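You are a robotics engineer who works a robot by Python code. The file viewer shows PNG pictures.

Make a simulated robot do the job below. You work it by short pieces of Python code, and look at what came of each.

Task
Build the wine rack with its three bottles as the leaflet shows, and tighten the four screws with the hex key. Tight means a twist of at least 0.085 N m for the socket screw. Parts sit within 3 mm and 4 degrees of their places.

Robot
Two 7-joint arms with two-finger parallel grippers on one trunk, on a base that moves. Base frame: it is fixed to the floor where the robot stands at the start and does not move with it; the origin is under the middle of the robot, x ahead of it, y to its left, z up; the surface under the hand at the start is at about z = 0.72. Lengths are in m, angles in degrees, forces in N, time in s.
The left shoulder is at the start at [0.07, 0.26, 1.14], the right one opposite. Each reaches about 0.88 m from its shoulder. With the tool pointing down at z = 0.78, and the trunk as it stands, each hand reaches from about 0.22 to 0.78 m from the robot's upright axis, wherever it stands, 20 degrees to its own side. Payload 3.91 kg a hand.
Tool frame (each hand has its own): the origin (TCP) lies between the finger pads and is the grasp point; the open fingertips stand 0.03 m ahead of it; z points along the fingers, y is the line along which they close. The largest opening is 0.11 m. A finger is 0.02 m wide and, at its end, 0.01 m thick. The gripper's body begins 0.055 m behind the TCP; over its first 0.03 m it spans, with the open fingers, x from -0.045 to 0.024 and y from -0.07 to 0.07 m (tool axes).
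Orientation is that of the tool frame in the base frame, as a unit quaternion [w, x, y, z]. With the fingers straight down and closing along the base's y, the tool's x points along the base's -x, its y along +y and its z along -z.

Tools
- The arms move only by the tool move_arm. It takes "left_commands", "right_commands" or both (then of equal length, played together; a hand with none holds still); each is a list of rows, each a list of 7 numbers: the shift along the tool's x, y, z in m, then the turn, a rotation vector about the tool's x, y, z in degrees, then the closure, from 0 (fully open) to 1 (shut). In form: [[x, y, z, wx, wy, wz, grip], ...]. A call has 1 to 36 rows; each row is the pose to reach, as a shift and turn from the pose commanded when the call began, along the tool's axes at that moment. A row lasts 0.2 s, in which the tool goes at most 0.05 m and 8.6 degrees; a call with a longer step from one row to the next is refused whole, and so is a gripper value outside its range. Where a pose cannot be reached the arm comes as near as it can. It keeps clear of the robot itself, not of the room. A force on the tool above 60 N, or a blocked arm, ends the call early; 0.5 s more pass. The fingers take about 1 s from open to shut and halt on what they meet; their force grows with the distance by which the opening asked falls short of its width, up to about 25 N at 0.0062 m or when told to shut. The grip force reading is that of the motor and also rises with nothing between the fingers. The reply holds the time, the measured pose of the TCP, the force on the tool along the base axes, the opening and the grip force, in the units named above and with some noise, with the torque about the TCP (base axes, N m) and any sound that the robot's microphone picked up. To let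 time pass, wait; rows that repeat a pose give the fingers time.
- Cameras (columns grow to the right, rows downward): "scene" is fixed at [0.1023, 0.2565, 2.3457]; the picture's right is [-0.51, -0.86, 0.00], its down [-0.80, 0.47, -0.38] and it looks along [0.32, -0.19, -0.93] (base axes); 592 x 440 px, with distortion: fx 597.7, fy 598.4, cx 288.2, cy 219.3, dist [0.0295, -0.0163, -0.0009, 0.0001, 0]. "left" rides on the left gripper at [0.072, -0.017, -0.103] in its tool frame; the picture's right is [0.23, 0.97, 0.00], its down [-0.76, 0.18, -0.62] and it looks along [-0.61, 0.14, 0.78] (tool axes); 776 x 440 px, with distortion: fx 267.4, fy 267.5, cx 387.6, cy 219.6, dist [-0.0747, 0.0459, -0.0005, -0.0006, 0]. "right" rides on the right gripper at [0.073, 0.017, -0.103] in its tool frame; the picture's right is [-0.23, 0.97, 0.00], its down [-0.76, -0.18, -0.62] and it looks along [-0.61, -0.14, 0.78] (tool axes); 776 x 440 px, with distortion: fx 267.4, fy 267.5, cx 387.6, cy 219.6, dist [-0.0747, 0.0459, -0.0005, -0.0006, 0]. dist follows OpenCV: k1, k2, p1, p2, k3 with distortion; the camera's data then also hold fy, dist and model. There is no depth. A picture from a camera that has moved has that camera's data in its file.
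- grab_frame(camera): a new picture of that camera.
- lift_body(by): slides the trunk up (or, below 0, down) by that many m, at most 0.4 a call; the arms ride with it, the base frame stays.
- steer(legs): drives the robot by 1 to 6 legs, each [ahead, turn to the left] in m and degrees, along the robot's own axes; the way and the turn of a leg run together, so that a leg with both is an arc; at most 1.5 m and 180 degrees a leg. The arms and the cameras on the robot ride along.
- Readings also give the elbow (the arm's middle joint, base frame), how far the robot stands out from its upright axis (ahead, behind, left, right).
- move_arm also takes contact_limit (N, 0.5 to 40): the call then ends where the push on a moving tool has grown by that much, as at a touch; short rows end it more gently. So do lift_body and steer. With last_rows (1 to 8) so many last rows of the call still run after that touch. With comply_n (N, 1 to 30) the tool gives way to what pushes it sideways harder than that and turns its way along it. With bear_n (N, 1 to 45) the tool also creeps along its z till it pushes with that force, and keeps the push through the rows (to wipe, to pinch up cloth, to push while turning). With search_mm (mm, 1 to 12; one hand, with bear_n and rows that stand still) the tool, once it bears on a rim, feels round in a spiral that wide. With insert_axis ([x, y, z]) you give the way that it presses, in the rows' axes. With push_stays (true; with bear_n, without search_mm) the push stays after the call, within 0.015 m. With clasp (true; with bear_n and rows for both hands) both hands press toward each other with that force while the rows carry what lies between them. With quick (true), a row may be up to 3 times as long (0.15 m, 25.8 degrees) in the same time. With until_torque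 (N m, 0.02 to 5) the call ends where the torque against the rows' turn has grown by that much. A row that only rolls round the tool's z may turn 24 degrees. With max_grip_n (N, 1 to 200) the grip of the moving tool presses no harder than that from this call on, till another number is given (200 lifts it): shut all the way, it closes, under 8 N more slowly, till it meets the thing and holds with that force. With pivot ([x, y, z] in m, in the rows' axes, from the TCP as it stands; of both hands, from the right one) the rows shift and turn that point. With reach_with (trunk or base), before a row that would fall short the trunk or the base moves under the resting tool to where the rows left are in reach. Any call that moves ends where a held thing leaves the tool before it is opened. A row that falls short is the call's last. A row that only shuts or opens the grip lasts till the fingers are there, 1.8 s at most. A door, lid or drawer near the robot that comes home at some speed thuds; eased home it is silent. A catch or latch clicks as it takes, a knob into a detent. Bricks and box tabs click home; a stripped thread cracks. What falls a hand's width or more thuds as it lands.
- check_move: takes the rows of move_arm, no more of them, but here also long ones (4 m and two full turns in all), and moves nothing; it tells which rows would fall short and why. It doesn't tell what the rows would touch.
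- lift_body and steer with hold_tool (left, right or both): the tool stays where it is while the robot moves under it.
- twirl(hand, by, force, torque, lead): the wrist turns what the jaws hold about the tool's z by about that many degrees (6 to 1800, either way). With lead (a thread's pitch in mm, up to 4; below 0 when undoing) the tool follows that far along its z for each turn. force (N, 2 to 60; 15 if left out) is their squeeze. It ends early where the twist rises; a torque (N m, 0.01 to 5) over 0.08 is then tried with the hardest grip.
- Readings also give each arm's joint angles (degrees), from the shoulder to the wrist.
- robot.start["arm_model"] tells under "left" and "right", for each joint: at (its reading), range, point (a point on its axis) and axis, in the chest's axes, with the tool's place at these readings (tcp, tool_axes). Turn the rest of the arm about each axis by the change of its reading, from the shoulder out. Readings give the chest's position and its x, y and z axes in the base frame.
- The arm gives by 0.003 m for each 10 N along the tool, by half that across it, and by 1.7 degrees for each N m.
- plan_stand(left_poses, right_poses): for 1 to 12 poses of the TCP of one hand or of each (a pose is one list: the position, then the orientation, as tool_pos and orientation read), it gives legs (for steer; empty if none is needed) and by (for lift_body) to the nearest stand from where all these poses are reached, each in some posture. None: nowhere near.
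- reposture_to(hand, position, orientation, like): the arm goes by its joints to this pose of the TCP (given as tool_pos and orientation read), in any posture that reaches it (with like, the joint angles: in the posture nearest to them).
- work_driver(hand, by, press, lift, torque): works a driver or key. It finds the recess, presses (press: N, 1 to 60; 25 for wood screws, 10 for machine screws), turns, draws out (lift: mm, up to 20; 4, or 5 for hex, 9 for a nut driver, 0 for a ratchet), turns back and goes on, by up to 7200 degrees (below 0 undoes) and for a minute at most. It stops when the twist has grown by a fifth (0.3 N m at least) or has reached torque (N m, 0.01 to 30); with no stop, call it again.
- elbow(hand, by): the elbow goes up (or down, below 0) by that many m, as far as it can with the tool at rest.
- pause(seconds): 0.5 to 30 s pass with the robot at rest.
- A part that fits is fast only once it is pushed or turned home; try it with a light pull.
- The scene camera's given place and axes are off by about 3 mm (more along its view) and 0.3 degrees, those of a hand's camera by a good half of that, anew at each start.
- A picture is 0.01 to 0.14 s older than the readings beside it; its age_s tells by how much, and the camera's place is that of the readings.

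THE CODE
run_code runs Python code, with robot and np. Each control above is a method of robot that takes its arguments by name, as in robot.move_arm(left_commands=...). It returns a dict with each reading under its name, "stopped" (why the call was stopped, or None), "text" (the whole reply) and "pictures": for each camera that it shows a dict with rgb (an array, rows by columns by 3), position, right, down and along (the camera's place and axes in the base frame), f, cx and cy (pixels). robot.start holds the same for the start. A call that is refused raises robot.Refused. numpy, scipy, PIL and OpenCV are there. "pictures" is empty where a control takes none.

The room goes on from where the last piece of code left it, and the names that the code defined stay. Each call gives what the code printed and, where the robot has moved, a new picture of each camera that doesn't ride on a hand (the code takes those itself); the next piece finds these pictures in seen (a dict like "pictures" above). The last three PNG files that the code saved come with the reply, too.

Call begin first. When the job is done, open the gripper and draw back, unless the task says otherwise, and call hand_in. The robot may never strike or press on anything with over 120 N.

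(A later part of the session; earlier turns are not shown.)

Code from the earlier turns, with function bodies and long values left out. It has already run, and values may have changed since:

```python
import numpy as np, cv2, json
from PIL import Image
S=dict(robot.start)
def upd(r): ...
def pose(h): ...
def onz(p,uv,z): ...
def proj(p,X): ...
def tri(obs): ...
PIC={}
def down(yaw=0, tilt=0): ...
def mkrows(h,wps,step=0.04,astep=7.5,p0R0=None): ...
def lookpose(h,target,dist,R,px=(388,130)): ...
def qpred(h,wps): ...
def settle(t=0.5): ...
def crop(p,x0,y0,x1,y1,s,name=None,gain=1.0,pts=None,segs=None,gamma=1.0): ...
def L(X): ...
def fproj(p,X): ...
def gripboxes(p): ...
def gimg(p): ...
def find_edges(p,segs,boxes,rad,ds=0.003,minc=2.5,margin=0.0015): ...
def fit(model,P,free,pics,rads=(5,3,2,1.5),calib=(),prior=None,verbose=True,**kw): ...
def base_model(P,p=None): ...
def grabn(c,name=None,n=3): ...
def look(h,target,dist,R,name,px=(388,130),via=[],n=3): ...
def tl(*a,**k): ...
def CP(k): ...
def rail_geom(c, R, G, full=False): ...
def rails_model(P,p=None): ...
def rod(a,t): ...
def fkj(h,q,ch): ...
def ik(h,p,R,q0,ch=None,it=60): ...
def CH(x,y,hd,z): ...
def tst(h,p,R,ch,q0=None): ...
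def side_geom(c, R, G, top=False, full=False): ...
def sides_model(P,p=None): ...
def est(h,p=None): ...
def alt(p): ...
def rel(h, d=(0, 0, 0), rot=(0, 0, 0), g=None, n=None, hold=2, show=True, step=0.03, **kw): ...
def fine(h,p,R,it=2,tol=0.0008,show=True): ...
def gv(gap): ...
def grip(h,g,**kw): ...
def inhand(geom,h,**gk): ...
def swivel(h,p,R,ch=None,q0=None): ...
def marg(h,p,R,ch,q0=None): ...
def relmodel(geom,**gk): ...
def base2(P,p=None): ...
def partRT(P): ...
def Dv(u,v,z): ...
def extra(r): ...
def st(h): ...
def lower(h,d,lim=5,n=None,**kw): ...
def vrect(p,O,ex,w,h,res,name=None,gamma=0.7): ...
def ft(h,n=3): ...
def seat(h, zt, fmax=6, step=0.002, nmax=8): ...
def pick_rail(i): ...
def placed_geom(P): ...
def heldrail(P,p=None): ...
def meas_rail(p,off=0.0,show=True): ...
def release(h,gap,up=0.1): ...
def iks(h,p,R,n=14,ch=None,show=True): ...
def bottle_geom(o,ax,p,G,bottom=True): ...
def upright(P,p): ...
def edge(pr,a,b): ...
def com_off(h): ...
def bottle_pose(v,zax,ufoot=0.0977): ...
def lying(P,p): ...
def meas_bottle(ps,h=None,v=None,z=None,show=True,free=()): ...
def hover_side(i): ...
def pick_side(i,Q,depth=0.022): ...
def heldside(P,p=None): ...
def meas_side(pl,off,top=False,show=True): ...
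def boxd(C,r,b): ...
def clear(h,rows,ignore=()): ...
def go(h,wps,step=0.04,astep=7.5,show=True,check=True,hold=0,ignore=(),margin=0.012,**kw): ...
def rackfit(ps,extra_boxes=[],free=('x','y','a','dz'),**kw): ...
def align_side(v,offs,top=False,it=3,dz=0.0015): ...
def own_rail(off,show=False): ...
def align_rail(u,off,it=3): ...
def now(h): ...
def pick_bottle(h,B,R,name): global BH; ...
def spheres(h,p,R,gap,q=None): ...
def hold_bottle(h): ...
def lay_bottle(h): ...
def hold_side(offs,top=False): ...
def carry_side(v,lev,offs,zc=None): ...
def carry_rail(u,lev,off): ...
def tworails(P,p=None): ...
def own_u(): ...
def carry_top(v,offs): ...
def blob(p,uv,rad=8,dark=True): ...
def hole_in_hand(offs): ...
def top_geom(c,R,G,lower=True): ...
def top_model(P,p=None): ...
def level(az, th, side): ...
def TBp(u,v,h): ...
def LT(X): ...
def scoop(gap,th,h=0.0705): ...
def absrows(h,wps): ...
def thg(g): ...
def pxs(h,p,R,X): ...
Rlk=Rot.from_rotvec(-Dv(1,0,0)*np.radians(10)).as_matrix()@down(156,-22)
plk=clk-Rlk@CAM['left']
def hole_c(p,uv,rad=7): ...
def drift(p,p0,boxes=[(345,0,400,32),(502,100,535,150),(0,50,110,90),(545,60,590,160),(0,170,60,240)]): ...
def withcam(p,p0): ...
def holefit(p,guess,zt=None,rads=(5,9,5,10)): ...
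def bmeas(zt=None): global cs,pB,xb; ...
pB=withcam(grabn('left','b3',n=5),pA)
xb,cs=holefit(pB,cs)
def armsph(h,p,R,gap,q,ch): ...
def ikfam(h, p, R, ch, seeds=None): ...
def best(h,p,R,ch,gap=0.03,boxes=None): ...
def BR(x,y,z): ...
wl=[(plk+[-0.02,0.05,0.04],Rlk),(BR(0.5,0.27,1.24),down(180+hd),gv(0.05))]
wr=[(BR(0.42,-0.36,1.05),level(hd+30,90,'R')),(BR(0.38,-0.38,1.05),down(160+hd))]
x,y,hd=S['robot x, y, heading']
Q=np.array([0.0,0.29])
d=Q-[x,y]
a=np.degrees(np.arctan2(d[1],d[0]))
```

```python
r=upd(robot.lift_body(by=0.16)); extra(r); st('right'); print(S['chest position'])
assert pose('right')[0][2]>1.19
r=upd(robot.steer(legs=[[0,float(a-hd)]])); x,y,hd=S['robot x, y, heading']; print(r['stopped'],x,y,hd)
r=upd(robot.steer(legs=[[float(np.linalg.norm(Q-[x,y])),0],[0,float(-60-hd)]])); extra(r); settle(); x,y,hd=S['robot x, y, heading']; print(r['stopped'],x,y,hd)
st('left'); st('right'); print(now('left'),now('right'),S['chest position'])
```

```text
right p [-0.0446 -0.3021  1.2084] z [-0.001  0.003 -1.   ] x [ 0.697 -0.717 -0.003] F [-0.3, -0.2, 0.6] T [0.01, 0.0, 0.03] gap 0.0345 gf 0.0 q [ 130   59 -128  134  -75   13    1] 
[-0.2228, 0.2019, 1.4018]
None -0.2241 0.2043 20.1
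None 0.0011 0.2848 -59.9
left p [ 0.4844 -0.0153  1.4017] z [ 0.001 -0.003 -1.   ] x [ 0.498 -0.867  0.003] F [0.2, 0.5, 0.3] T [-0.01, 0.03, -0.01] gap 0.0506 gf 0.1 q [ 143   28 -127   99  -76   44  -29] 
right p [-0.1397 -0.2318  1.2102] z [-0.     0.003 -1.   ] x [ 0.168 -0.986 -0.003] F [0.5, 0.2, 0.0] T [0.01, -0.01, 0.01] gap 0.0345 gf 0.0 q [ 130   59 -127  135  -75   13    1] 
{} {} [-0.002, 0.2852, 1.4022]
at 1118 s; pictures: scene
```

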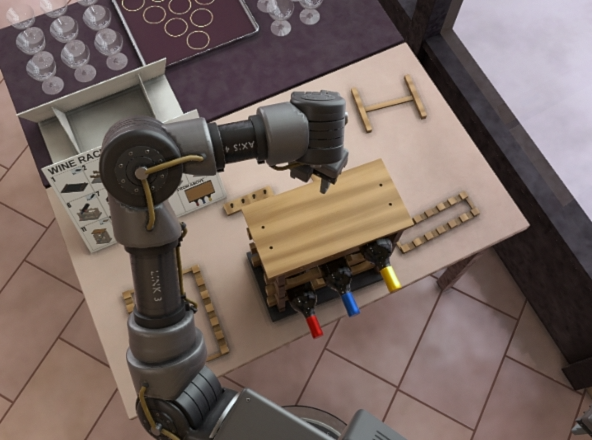

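```python
r=upd(robot.steer(legs=[[0.13,0]])); extra(r); print(r['stopped'],S['robot x, y, heading'])
r=upd(robot.lift_body(by=-0.16)); extra(r); settle(); st('left'); print(S['chest position'],now('left'),now('right'))
SB=np.array([0.785,-0.007,0.75])
for yaw,tilt in [(90,0),(90,-15),(120,-15),(180,-10),(60,-15)]:
    w=lookpose('left',SB,0.22,down(yaw,tilt),(388,100)); wl=[(np.array([0.74,0.0,1.2]),down(120)),(w[0]+[0,0,0.1],w[1]),w]
    rows=mkrows('left',wl); print(yaw,tilt,np.round(w[0],3),len(rows),robot.check_move(left_commands=rows)['text'][:120],{k:round(v,3) for k,v in clear('left',rows).items() if v<0.1})
```

```text
None [0.0624, 0.1732, -60.1]
left p [ 0.5485 -0.1283  1.2401] z [-0.001 -0.002 -1.   ] x [ 0.496 -0.868  0.001] F [0.6, -0.4, -0.2] T [-0.01, -0.01, 0.02] gap 0.0506 gf 0.0 q [ 143   28 -127   99  -75   43  -28] 
[0.0638, 0.1713, 1.2441] {} {}
90 0 [0.781 0.012 0.86 ] 16 every row is in reach {'rack': np.float64(0.082), 'leaflet': np.float64(0.068), 'top': np.float64(0.077)}
90 -15 [0.781 0.04  0.851] 16 every row is in reach {'rack': np.float64(0.075), 'leaflet': np.float64(0.061), 'top': np.float64(0.07)}
120 -15 [0.758 0.031 0.851] 16 every row is in reach {'rack': np.float64(0.052), 'leaflet': np.float64(0.083), 'top': np.float64(0.051)}
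180 -10 [ 0.747 -0.011  0.855] 18 every row is in reach {'rack': np.float64(0.042), 'top': np.float64(0.039)}
60 -15 [0.805 0.035 0.851] 18 every row is in reach {'leaflet': np.float64(0.042), 'top': np.float64(0.093)}
at 1123 s; pictures: scene
```

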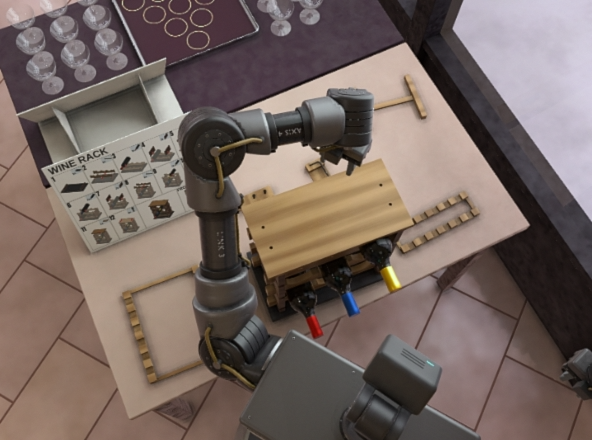

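```python
r=go('left',[(np.array([0.74,0.0,1.2]),down(110),gv(0.08)),(np.array([0.78,0.01,1.0]),down(90))],hold=1,margin=0.04); print(S['left_elbow'],now('left'))
p1=look('left',SB,0.20,down(90,0),'scr1',px=(388,100)); print(S['left_elbow'],now('left'))
crop(p1,0,0,776,300,2,'a.png',gamma=0.8)
```

```text
left p [0.7834 0.0085 1.0024] z [ 0.001 -0.004 -1.   ] x [ 0.003 -1.     0.004] F [-0.3, 0.4, 0.3] T [0.01, -0.02, -0.02] gap 0.0802 gf 0.0 q [ 120   59 -135   87  -71   16  -94] 
[0.6933, 0.2217, 1.3289] {'rack': 0.093, 'top': 0.092}
scr1 tcp [0.777  0.0192 0.8404] err [-2.6  2.6 -0.3] [0.08 0.08 0.16] camdiff base [ 0.3 -2.  -0.4] rot [ 0.03 -0.04 -0.09]
[0.703, 0.2054, 1.2262] {'rack': 0.084, 'leaflet': 0.047, 'table': 0.088, 'top': 0.071}
at 1128 s; pictures: scene, a.png
```

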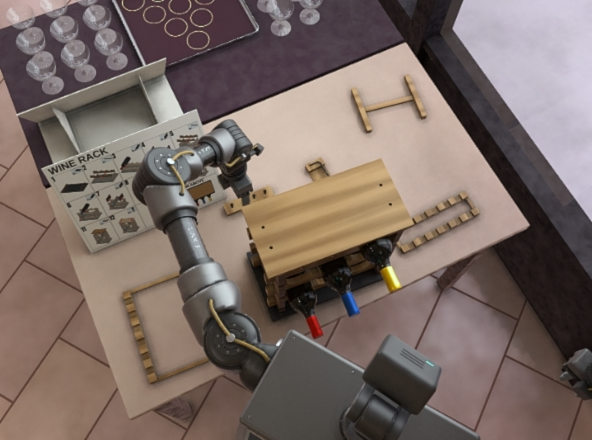

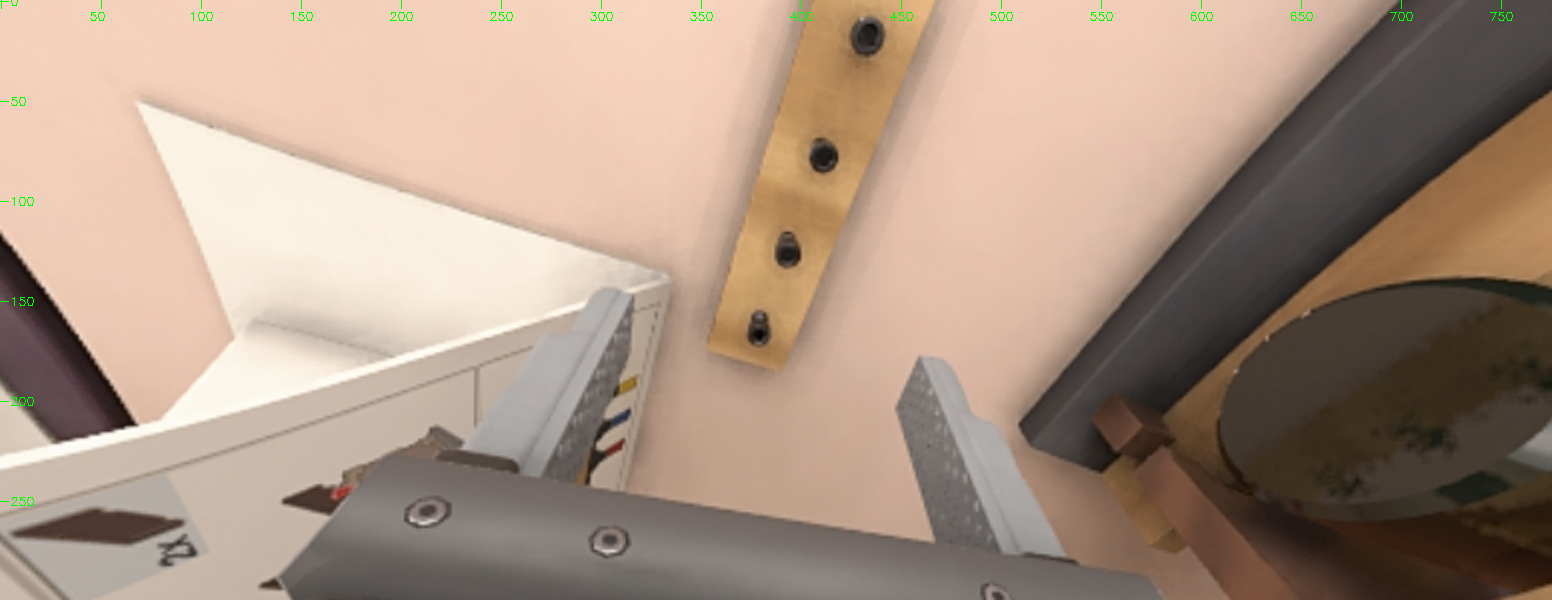

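```python
p2=tl('left',SB+[0,-0.02,0],0.185,down(90,5),'scr2',px=(330,185)); print(now('left'))
if p2: crop(p2,230,60,450,260,4,'a.png',gamma=0.7)
p3=tl('left',SB+[0,0.0,0],0.19,down(160,10),'scr3',px=(388,170),via=[(pose('left')[0]+[0,0,0.03],pose('left')[1])]); print(now('left'))
if p3: crop(p3,250,80,550,260,4,'b.png',gamma=0.7)
```

```text
scr2 tcp [ 0.7539 -0.0618  0.7967] err [ 2.1 -2.4 -2.5] [ 0.11 -0.07 -0.25] camdiff base [ 0.8 -1.3 -0.6] rot [-0.04 -0.08 -0.04]
{'rack': 0.04, 'leaflet': 0.098, 'table': 0.045, 'top': 0.031}
scr3 SKIP too close {'top': 0.011}
{'rack': 0.04, 'leaflet': 0.098, 'table': 0.045, 'top': 0.031}
at 1130 s; pictures: scene, a.png
```

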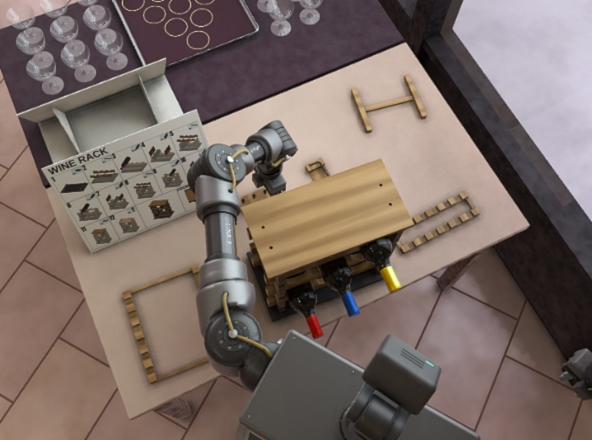

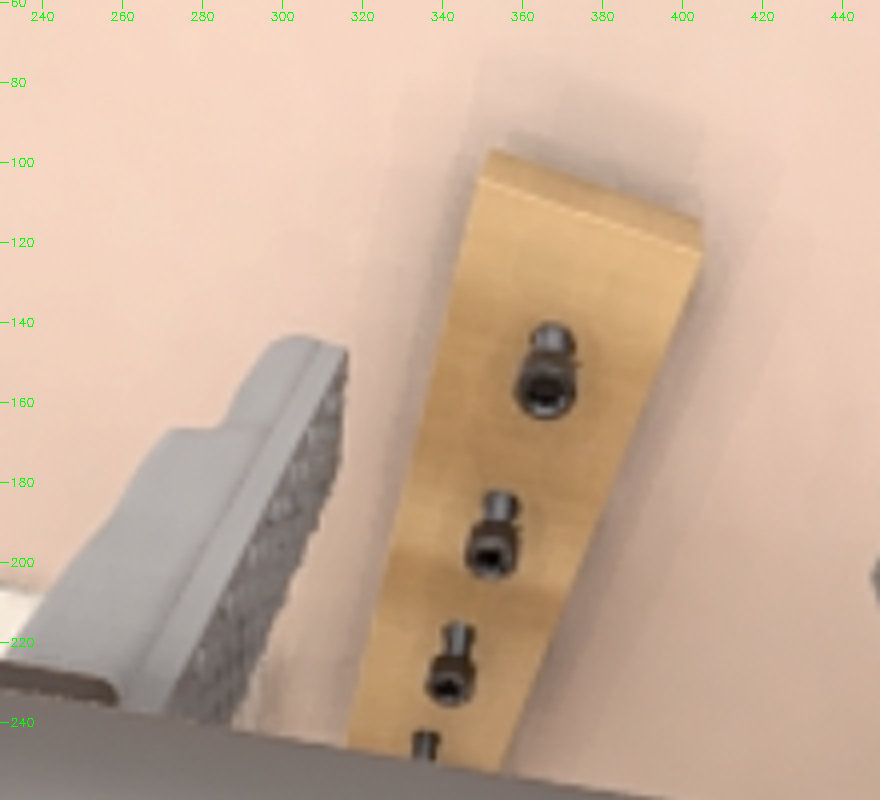

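```python
P1,P2=CP('scr1'),CP('scr2')
crop(P1,350,0,470,190,5,'a.png',gamma=0.6)
crop(P2,320,130,390,250,8,'b.png',gamma=0.6)
KB=np.array([0.749,-0.237,0.74])
for yaw,tilt,dist,px in [(90,-30,0.26,(388,60)),(90,-40,0.24,(388,80)),(90,-20,0.26,(388,30)),(75,-35,0.25,(388,60))]:
    w=lookpose('left',KB,dist,down(yaw,tilt),px); wl=[(pose('left')[0]+[0.02,0,0.06],down(90)),w]
    rows=mkrows('left',wl); print(yaw,tilt,np.round(w[0],3),len(rows),robot.check_move(left_commands=rows)['text'][:120],{k:round(v,3) for k,v in clear('left',rows).items() if v<0.1})
```

```text
90 -30 [ 0.74  -0.127  0.855] 6 every row is in reach {'rack': np.float64(0.053), 'table': np.float64(0.075), 'top': np.float64(0.047)}
90 -40 [ 0.743 -0.131  0.824] 8 every row is in reach {'rack': np.float64(0.056), 'table': np.float64(0.075), 'top': np.float64(0.049)}
90 -20 [ 0.736 -0.129  0.867] 5 every row is in reach {'rack': np.float64(0.054), 'table': np.float64(0.075), 'top': np.float64(0.049)}
75 -35 [ 0.77  -0.123  0.836] 8 every row is in reach {'rack': np.float64(0.056), 'table': np.float64(0.075), 'top': np.float64(0.049)}
at 1130 s; pictures: scene, a.png, b.png
```

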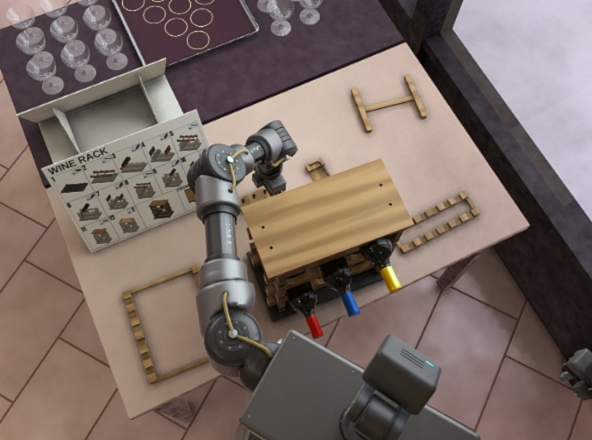

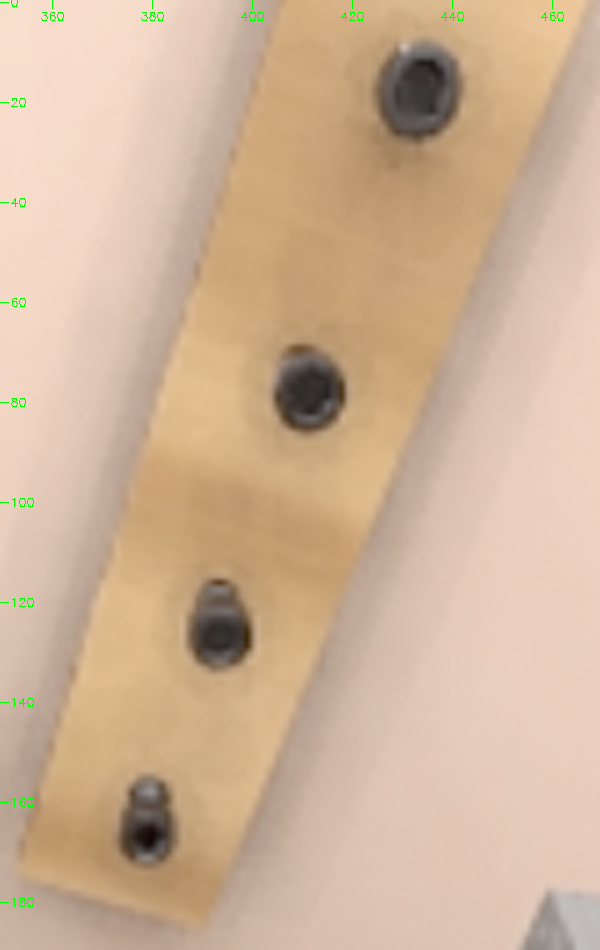

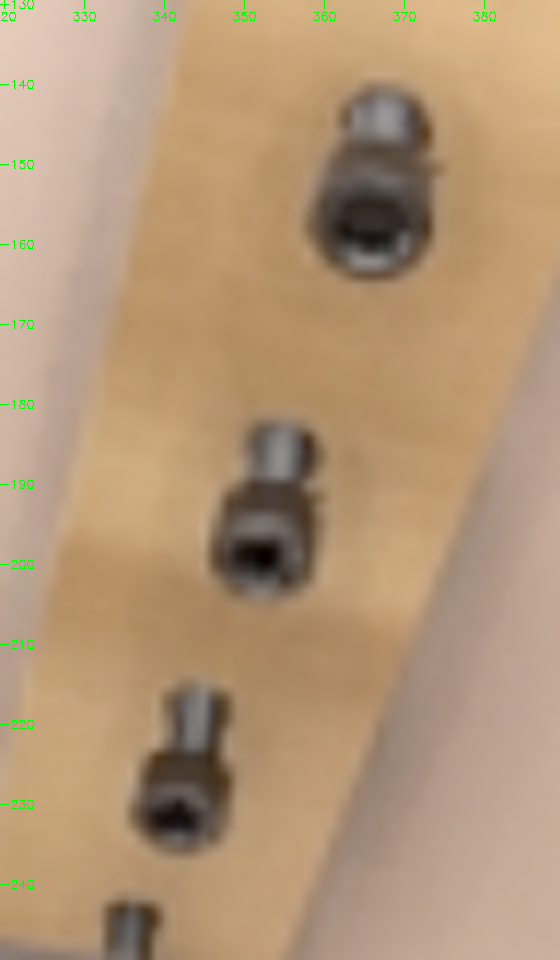

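```python
h1=[(433.5,17.5),(411.3,78.0),(393.3,126.5),(378.8,166.3)]; h2=[(365.6,157.0),(352.2,198.6),(341.8,231.3)]
for a_,b_ in zip(h1,h2): X,e=tri([(P1,a_),(P2,b_)]); print(np.round(X,4),np.round(e,4))
zs=np.mean([tri([(P1,a_),(P2,b_)])[0][2] for a_,b_ in zip(h1,h2)])
SCR=np.array([onz(P1,a_,zs) for a_ in h1]); print(np.round(SCR,4),np.linalg.norm(np.diff(SCR,axis=0),axis=1))
print('head dia',np.linalg.norm(onz(P1,(404.3,78),zs)-onz(P1,(418.5,78),zs)),np.linalg.norm(onz(P2,(358.0,156.3),zs)-onz(P2,(373.3,157.7),zs)))
for X,b_ in zip(SCR,[(367.5,145.0),(354.6,186.3),(344,218.3),(335.7,245)]):
    zz=np.arange(0.725,0.76,0.0002); e=[np.linalg.norm(proj(P2,[X[0],X[1],z])[0]-b_) for z in zz]; print('block top',zz[np.argmin(e)],min(e))
print(onz(P2,(352.5,97),0.72),onz(P2,(404.5,114),0.72),[onz(P2,(349,104.5),z) for z in (0.735,0.74)])
k1=tl('left',KB,0.24,down(90,-40),'key1',px=(388,80),via=[(pose('left')[0]+[0.02,0,0.06],down(90))]); print(now('left'))
crop(k1,250,0,550,200,4,'a.png',gamma=0.7)
```

```text
[ 0.7674 -0.0598  0.7505] [0.0006 0.0006]
[ 0.7711 -0.0253  0.7505] [0.0005 0.0005]
[0.7748 0.0092 0.7507] [0.0005 0.0005]
[[ 0.7668 -0.0597  0.7506]
 [ 0.7705 -0.0252  0.7506]
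 [ 0.7743  0.0094  0.7506]
 [ 0.7779  0.0436  0.7506]] [0.0348 0.0347 0.0344]
head dia 0.009425664023291841 0.009371394313559843
block top 0.7345999999999989 1.7373444142760117
block top 0.7357999999999988 1.409608935062148
block top 0.7357999999999988 1.5862715508625975
block top 0.7365999999999987 1.5583552014056092
[ 0.7829 -0.0827  0.72  ] [ 0.7479 -0.0796  0.72  ] [array([ 0.7832, -0.0834,  0.735 ]), array([ 0.7828, -0.0854,  0.74  ])]
key1 tcp [ 0.7418 -0.1291  0.8255] err [-0.9  1.4  1.7] [ 0.05 -0.2   0.16] camdiff base [-1.3 -1.   0.4] rot [ 0.03  0.07 -0.15]
{'rack': 0.056, 'table': 0.078, 'top': 0.05}
at 1133 s; pictures: scene, a.png
```

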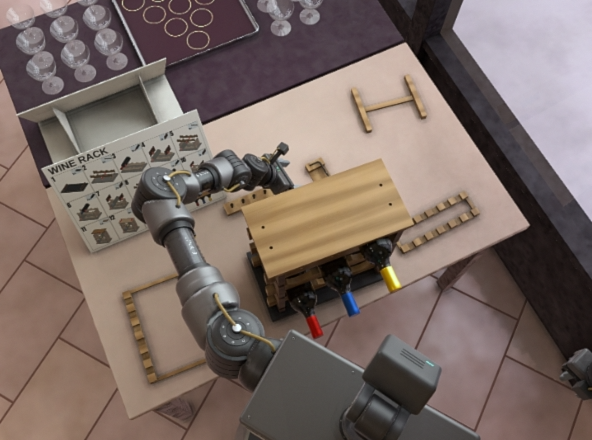

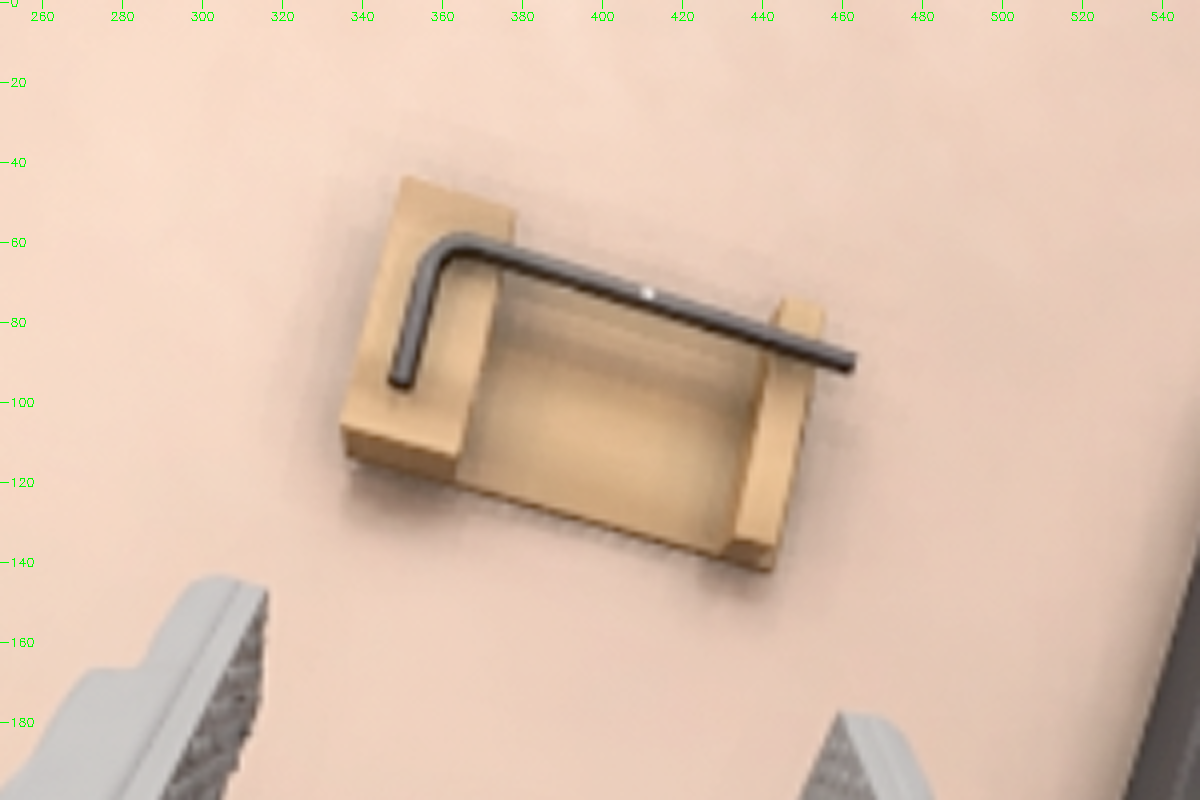

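```python
k2=tl('left',KB,0.2,down(90,-50),'key2',px=(388,25)); print(now('left'))
if k2: crop(k2,250,0,550,200,4,'a.png',gamma=0.7)
k3=tl('left',KB,0.22,down(90,-45),'key3',px=(388,130)); print(now('left'))
if k3: crop(k3,250,40,550,240,4,'b.png',gamma=0.7)
```

```text
key2 SKIP too close {'table': 0.009}
{'rack': 0.056, 'table': 0.078, 'top': 0.05}
key3 tcp [ 0.7494 -0.1624  0.8139] err [-0.1  2.1 -0.3] [-0.08  0.03 -0.36] camdiff base [ 0.8 -0.6  0.9] rot [-0.12  0.   -0.04]
{'rack': 0.055, 'table': 0.068, 'top': 0.042}
at 1134 s; pictures: scene, b.png
```

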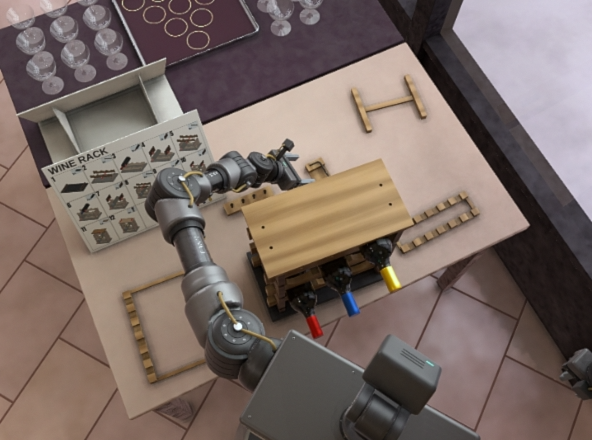

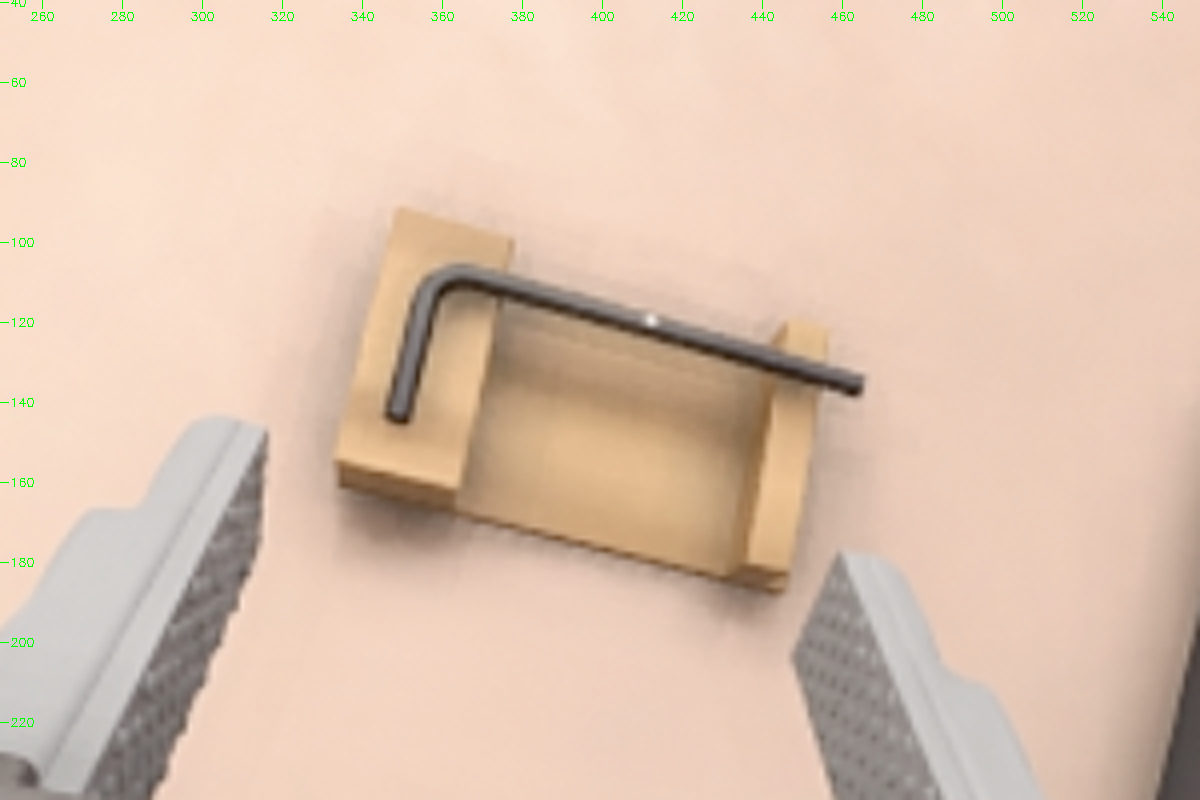

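```python
Rs=down(88)
def toolxyz(p,X):
    t,R=est(p['cam'],PIC[p['name']]) if 'name' in p else est(p['cam']); return R.T@(X-t)
def cp(h,name,n=4):
    settle(); grabn(h,name,n); p=CP(name); p['T']=est(h,PIC[name]); return p
def intool(p,X): t,R=p['T']; return (np.array(X)-t)@R
def fromtool(p,X): t,R=p['T']; return t+np.array(X)@R.T
r=go('left',[(np.array([0.77,-0.09,0.85]),down(90,-10),gv(0.026)),(SCR[0]+[0,0,0.06],Rs),(SCR[0]+[0,0,0.038],Rs)],hold=2)
fine('left',SCR[0]+[0,0,0.038],Rs)
p=cp('left','h1'); ax=proj(p,fromtool(p,[[0,0,z] for z in (0.03,0.038,0.05)]+[[0.01,s*0.013,0.03] for s in(1,-1)]+[[-0.01,s*0.013,0.03] for s in(1,-1)]))
print(ax,proj(p,SCR[0])); crop(p,340,130,440,210,10,'a.png',gamma=0.6,pts=ax)
```

```text
left p [ 0.764  -0.0634  0.7887] z [-0.003  0.003 -1.   ] x [-0.034 -0.999 -0.003] F [0.5, -0.2, 0.5] T [-0.01, -0.03, 0.01] gap 0.0261 gf 0.1 q [  83   44 -123   64  -53   11  -97] 
fine left left over [-0.8 -1.   1.3] [-0.17 -0.14 -0.12]
[[385.887  177.1186]
 [385.9931 170.4712]
 [386.1373 161.441 ]
 [412.4636 166.5225]
 [366.7735 156.7801]
 [403.1903 195.5853]
 [360.705  187.2201]] [[387.5756 170.0968]]
at 1139 s; pictures: scene, a.png
```

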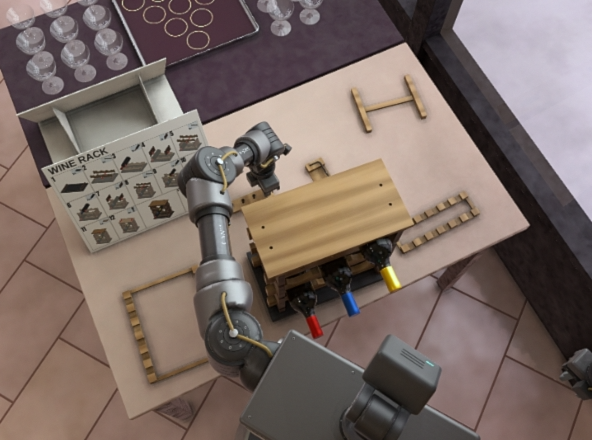

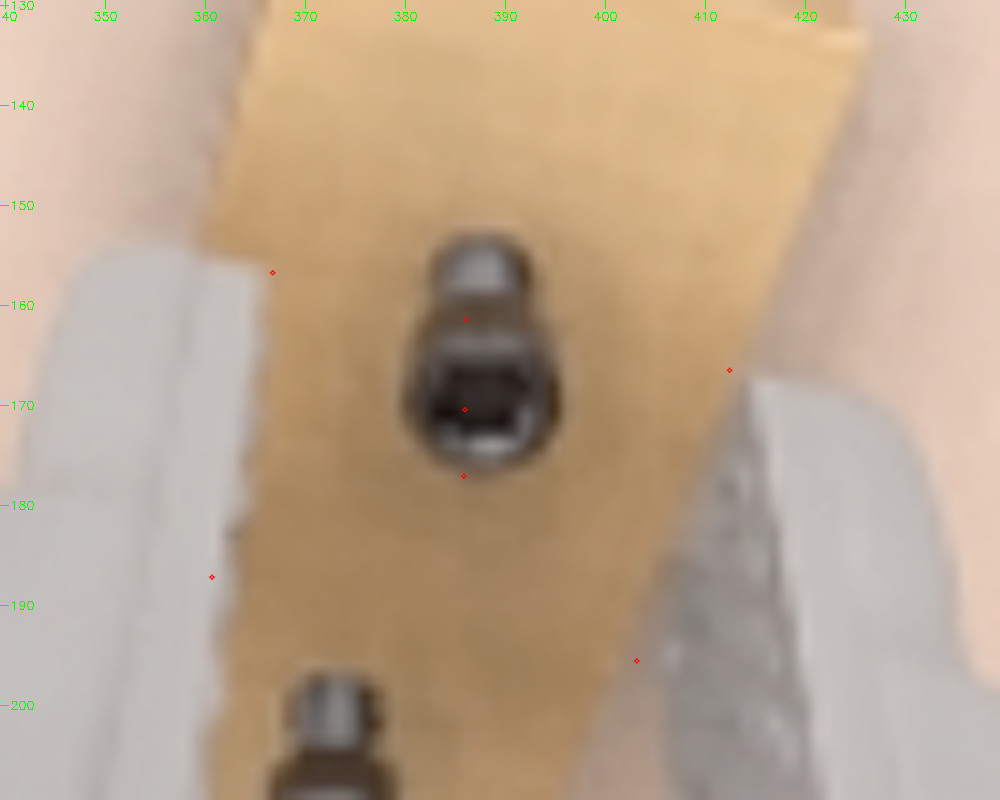

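```python
def ringfit(p,c0,z,rad=0.0045):
    # centre of a screw head's top face: dark socket centroid
    uv=proj(p,c0)[0]; 
    for i in range(3):
        x,y=int(round(uv[0])),int(round(uv[1])); g=p['rgb'][y-10:y+11,x-10:x+11].astype(float).mean(2)
        Y,X=np.mgrid[-10:11,-10:11]; P=np.array([onz(p,(x+a,y+b),z) for a,b in zip(X.ravel(),Y.ravel())]); d=np.linalg.norm(P-onz(p,uv,z),axis=1).reshape(X.shape)
        m=d<0.0034; lo=np.percentile(g[m],15); hi=np.percentile(g[(d>0.003)&(d<0.004)],50)
        w=np.clip((hi-g)/(hi-lo)-0.3,0,0.4)*m; uv=np.array([x+(w*X).sum()/w.sum(),y+(w*Y).sum()/w.sum()])
    return uv,onz(p,uv,z)
uv_,X=ringfit(p,SCR[0],zs); print(uv_,np.round(intool(p,X)*1000,2))
d=intool(p,X); rel('left',p['T'][1]@np.array([d[0],d[1],d[2]-0.0235]),n=3,hold=3)
p=cp('left','h2'); uv_,X=ringfit(p,X,zs); print(uv_,np.round(intool(p,X)*1000,2),np.round(X,4))
crop(p,340,130,440,210,10,'a.png',gamma=0.6,pts=[uv_])
```

```text
[387.1257 169.3019] [ 1.57  0.34 36.74]
left p [ 0.7666 -0.0609  0.7753] z [-0.003  0.003 -1.   ] x [-0.034 -0.999 -0.003] F [-0.6, 0.6, 0.2] T [0.02, 0.02, 0.02] gap 0.0261 gf 0.0 q [  81   44 -123   62  -52   11  -98] 
[385.9182 182.5965] [-0.17  0.1  24.19] [ 0.767  -0.0602  0.7506]
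at 1141 s; pictures: scene, a.png
```

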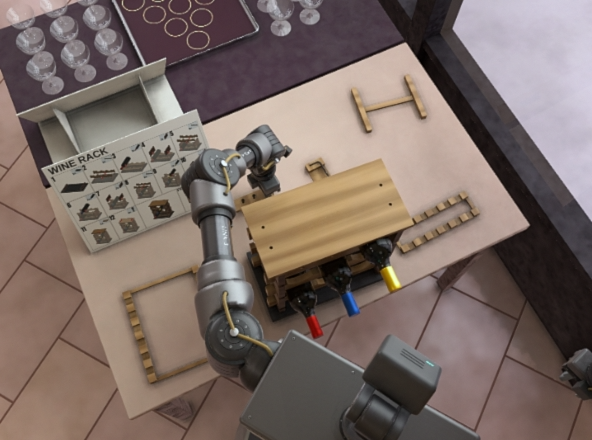

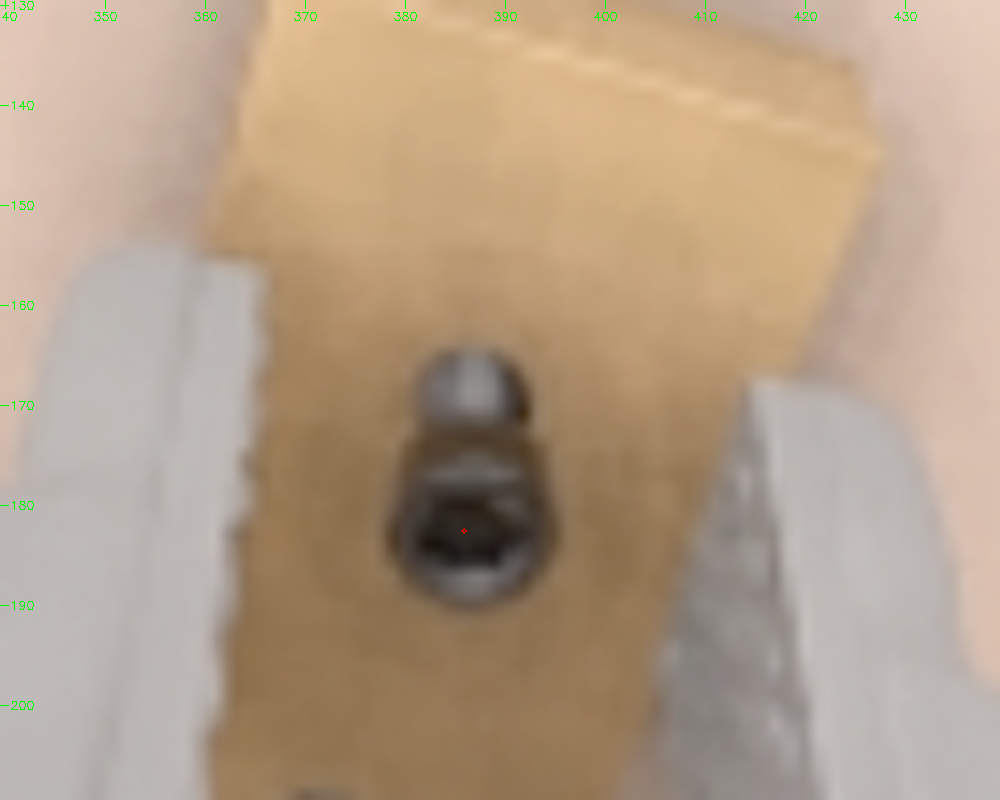

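```python
grip('left',gv(0.014)); grip('left',1.0,max_grip_n=15); settle(); print(S['left_mean force'],S['left_finger_gap'],S['left_gripper_force'])
p=cp('left','h3'); a=crop(p,350,130,425,210,8,gamma=0.6)
r=rel('left',(0,0,0.03),n=10,hold=1,contact_limit=6); settle(); print(S['left_mean force'])
p=cp('left','h4'); b=crop(p,350,130,425,210,8,gamma=0.6,pts=proj(p,fromtool(p,[[0,0,z] for z in (0.024,0.029,0.054)]))); Image.fromarray(np.hstack([a,b])).save('a.png')
```

```text
left p [ 0.7665 -0.0609  0.7752] z [ 0.004 -0.001 -1.   ] x [-0.034 -0.999  0.001] F [0.2, 0.2, -0.4] T [0.0, 0.01, -0.01] gap 0.014 gf 0.2 q [  81   44 -123   62  -51   10  -97] 
left p [ 0.7668 -0.061   0.7752] z [ 0.006 -0.    -1.   ] x [-0.031 -1.    -0.   ] F [0.3, -0.8, 0.4] T [0.0, 0.0, -0.01] gap 0.0087 gf 15.0 q [  81   44 -123   62  -51   11  -97] 
[0.33, -0.06, 0.82] 0.0087 15.2
left p [ 0.7684 -0.0596  0.8056] z [ 0.006 -0.    -1.   ] x [-0.031 -1.    -0.   ] F [0.8, -0.1, -0.7] T [0.01, 0.01, 0.01] gap 0.0087 gf 15.1 q [  85   46 -122   67  -54   10  -97] 
[-0.03, 0.03, -0.06]
at 1148 s; pictures: scene, a.png
```

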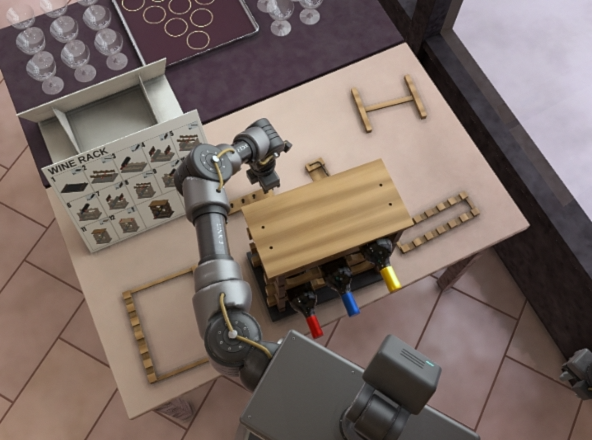

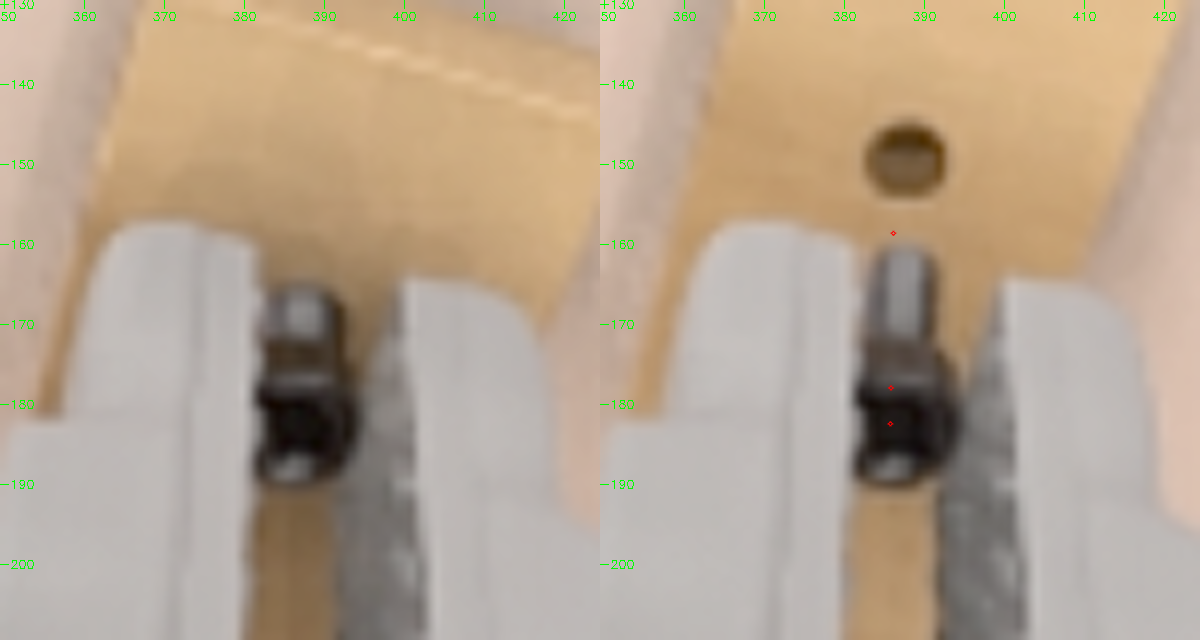

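```python
for z in (0.045,0.047,0.049,0.051): print(z,proj(p,fromtool(p,[[0.0025,0,z]])))
r=go('left',[(np.array([0.775,-0.02,0.95]),Rs),(np.array([0.75,0.0,1.17]),down(105)),(np.array([0.66,-0.03,1.19]),down(120))],hold=1,margin=0.025)
r=upd(robot.lift_body(by=0.08)); r=upd(robot.steer(legs=[[-0.13,0]])); extra(r); settle(); st('left'); print(S['robot x, y, heading'],S['chest position'])
HB=np.array([onz(pB,c,0.72+0.3746) for c in cs]); print(np.round(HB,4),np.round([L(h) for h in HB],4))
for h in HB:
    for yaw in (120,150):
        q,e,m=ik('left',h+[0,0,0.05],down(yaw),S['left_joint angles']); print(np.round(q),round(e,4),round(m))
```

```text
0.045 [[386.9827 161.4944]]
0.047 [[386.9977 160.0414]]
0.049 [[387.0125 158.6163]]
0.051 [[387.027  157.2183]]
left p [ 0.6608 -0.0296  1.1892] z [-0.003 -0.005 -1.   ] x [ 0.5   -0.866  0.003] F [-0.3, 0.3, 0.0] T [-0.01, 0.02, 0.02] gap 0.0087 gf 15.1 q [ 146   46 -136  104  -80   34  -45] 
left p [0.5958 0.0854 1.2715] z [-0.002 -0.003 -1.   ] x [ 0.498 -0.867  0.002] F [0.4, 0.4, -0.2] T [0.03, 0.03, -0.02] gap 0.0087 gf 15.3 q [ 146   46 -136  103  -80   34  -45] 
[0.0009, 0.2859, -60.4] [-0.0014, 0.2844, 1.3219]
[[ 0.4508 -0.2206  1.0946]
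 [ 0.4984  0.0651  1.0946]
 [ 0.5019 -0.2293  1.0946]
 [ 0.5497  0.0563  1.0946]] [[-0.0249 -0.1449  0.3746]
 [-0.0247  0.1447  0.3746]
 [ 0.0269 -0.1451  0.3746]
 [ 0.0274  0.1445  0.3746]]
[ 110.   -0. -128.   51.  -72.   39.  -39.] 0.0 12
[ 110.   -0. -128.   51.  -72.   39.   -9.] 0.0 12
[ 124.   46. -121.  124.  -73.   16.  -16.] 0.0 11
[ 124.   46. -121.  124.  -73.   16.   14.] 0.0 11
[ 107.   -4. -143.   36.  -68.   53.  -47.] 0.0 4
[ 107.   -4. -143.   36.  -68.   53.  -17.] 0.0 4
[ 124.   48. -124.  114.  -75.   17.  -29.] 0.0 9
[ 124.   48. -124.  114.  -75.   17.    1.] 0.0 9
at 1155 s; pictures: scene
```

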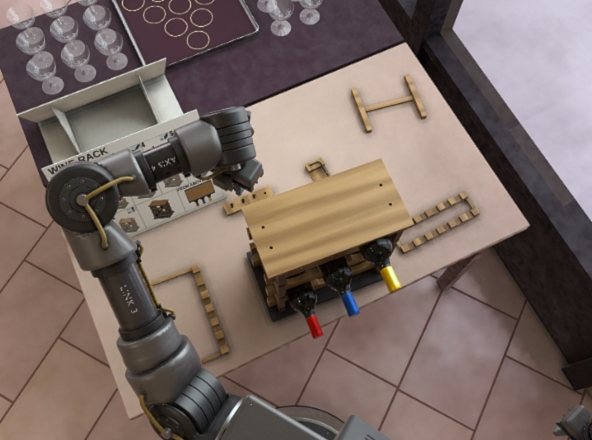

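```python
r=upd(robot.lift_body(by=0.07)); ZB=0.72+0.3746; TIP=0.047
Ri=down(150)
r=go('left',[(HB[3]+[0,0,TIP+0.04],Ri),(HB[3]+[0,0,TIP+0.006],Ri)],hold=2); fine('left',HB[3]+[0,0,TIP+0.006],Ri)
p=cp('left','i1'); uv_,a_=hole_c(p,proj(p,HB[3])[0],7); X=onz(p,uv_,ZB); print(uv_,np.round(X,4),np.round(intool(p,X)*1000,2))
crop(p,350,130,425,210,10,'a.png',gamma=0.7,pts=[uv_])
```

```text
left p [0.5481 0.0558 1.1473] z [ 0.003 -0.005 -1.   ] x [ 0.866 -0.5    0.005] F [-0.3, -0.8, -0.8] T [0.0, -0.01, 0.0] gap 0.0087 gf 15.0 q [ 117   48 -128  114  -67    9    2] 
fine left left over [ 0.6 -0.8  0.3] [-0.08 -0.3  -0.01]
[387.2504 159.5932] [0.5488 0.0567 1.0946] [ 0.17  0.68 52.61]
at 1161 s; pictures: scene, a.png
```

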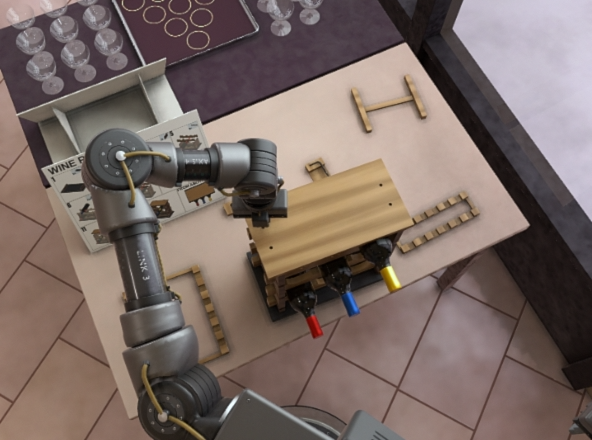

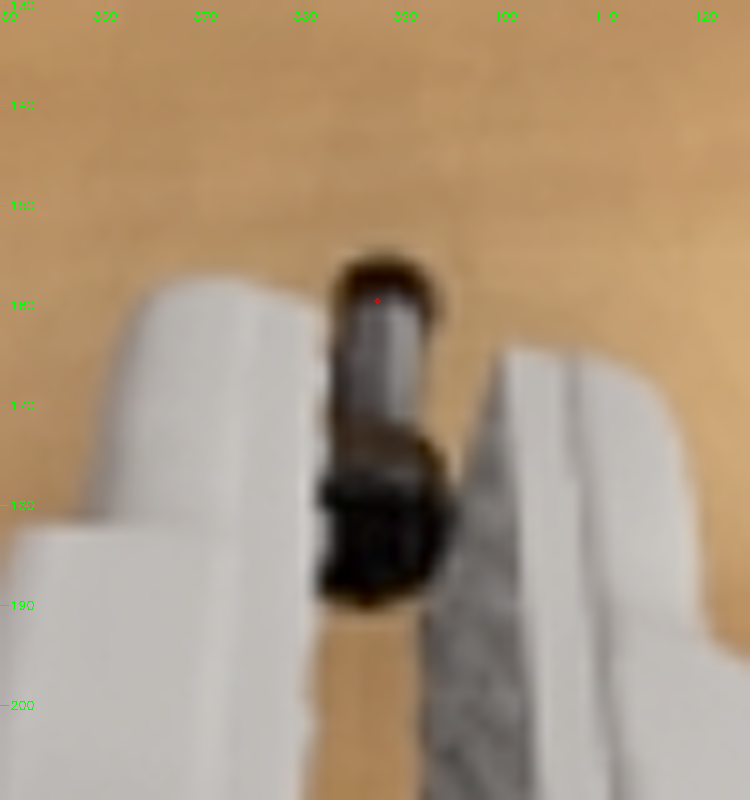

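```python
r=rel('left',p['T'][1]@np.array([0.0003,0.0003,0.0035]),n=2,hold=3,show=False)
p=cp('left','i2'); a=crop(p,360,140,415,200,10,gamma=0.7); print(np.round((p['T'][0][2]-ZB)*1000,1))
r=rel('left',(0,0,-0.008),n=8,hold=0,contact_limit=1.5); F,T=ft('left',2)
p=cp('left','i3'); b=crop(p,360,140,415,200,10,gamma=0.7); print(np.round((p['T'][0][2]-ZB)*1000,1)); Image.fromarray(np.hstack([a,b])).save('a.png')
```

```text
49.9
left p [0.549  0.0578 1.1365] z [-0.006  0.002 -1.   ] x [ 0.866 -0.5   -0.006] F [-0.5, -0.4, 0.0] T [0.01, 0.0, -0.01] gap 0.0087 gf 15.1 q [ 116   48 -128  113  -66    8    1] 
tcp [ 27.2 145.5 417. ] F [ 0.1  0.1 -0. ] T [ 0.01 -0.    0.  ]
42.4
at 1166 s; pictures: scene, a.png
```

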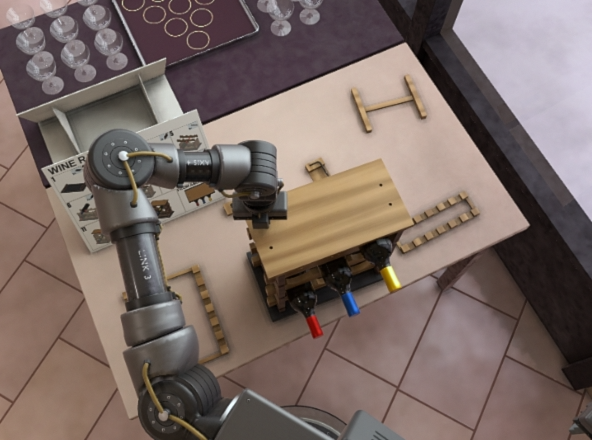

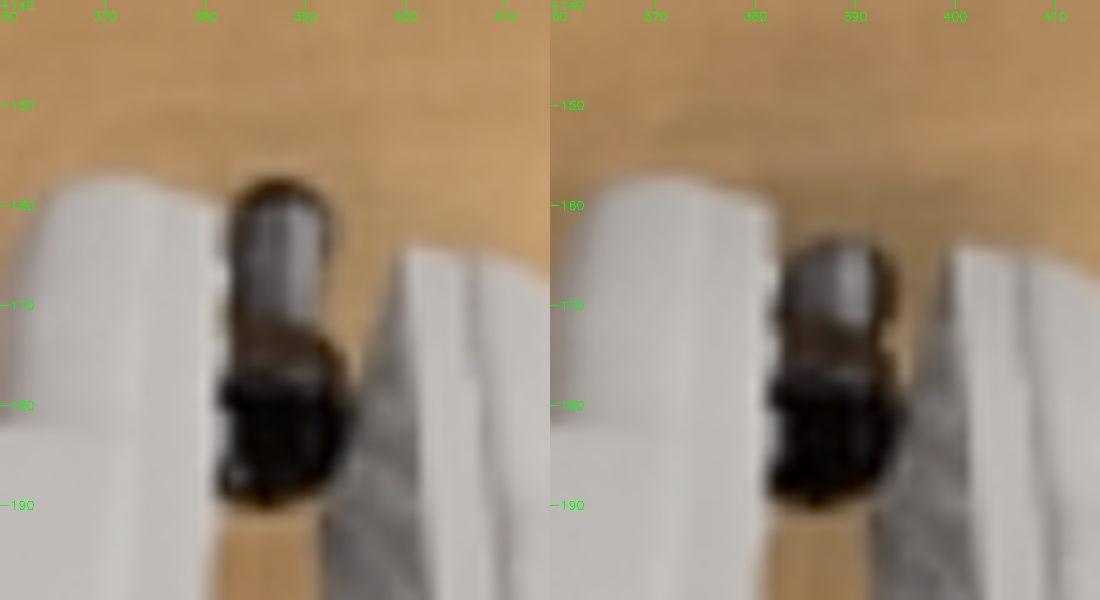

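```python
r=rel('left',(0,0,-0.0105),n=14,hold=0,contact_limit=1.5); print(r['text'][-400:]); F,T=ft('left',2)
p=cp('left','i4'); b=crop(p,360,140,415,200,10,'a.png',gamma=0.7); print(np.round((p['T'][0][2]-ZB)*1000,1))
```

```text
left p [0.5498 0.0579 1.1293] z [-0.006 -0.    -1.   ] x [ 0.866 -0.5   -0.005] F [-0.7, -1.6, -1.6] T [-0.02, 0.03, 0.02] gap 0.0088 gf 15.2 q [ 114   48 -128  113  -66    8    1] STOP: stopped in row 11 (left hand): the force on the tool changed by as much as was asked; the commanded pose now lies on the row's lin
(down, up): [-0.902, 0.038]
robot x, y, heading: [0.0009, 0.2859, -60.4]
stands out: [0.553, 0.284, 0.607, 0.646]
chest position: [-0.0014, 0.285, 1.3925]
chest axes: [[0.5, -0.866, -0.0003], [0.866, 0.5, 0.0002], [-0.0001, -0.0004, 1.0]]
stopped in row 11 (left hand): the force on the tool changed by as much as was asked; the commanded pose now lies on the row's line, as far along as the tool got
tcp [ 27.8 146.  409.4] F [-0.8 -1.4 -0.8] T [-0.06  0.04 -0.  ]
34.8
at 1170 s; pictures: scene, a.png
```

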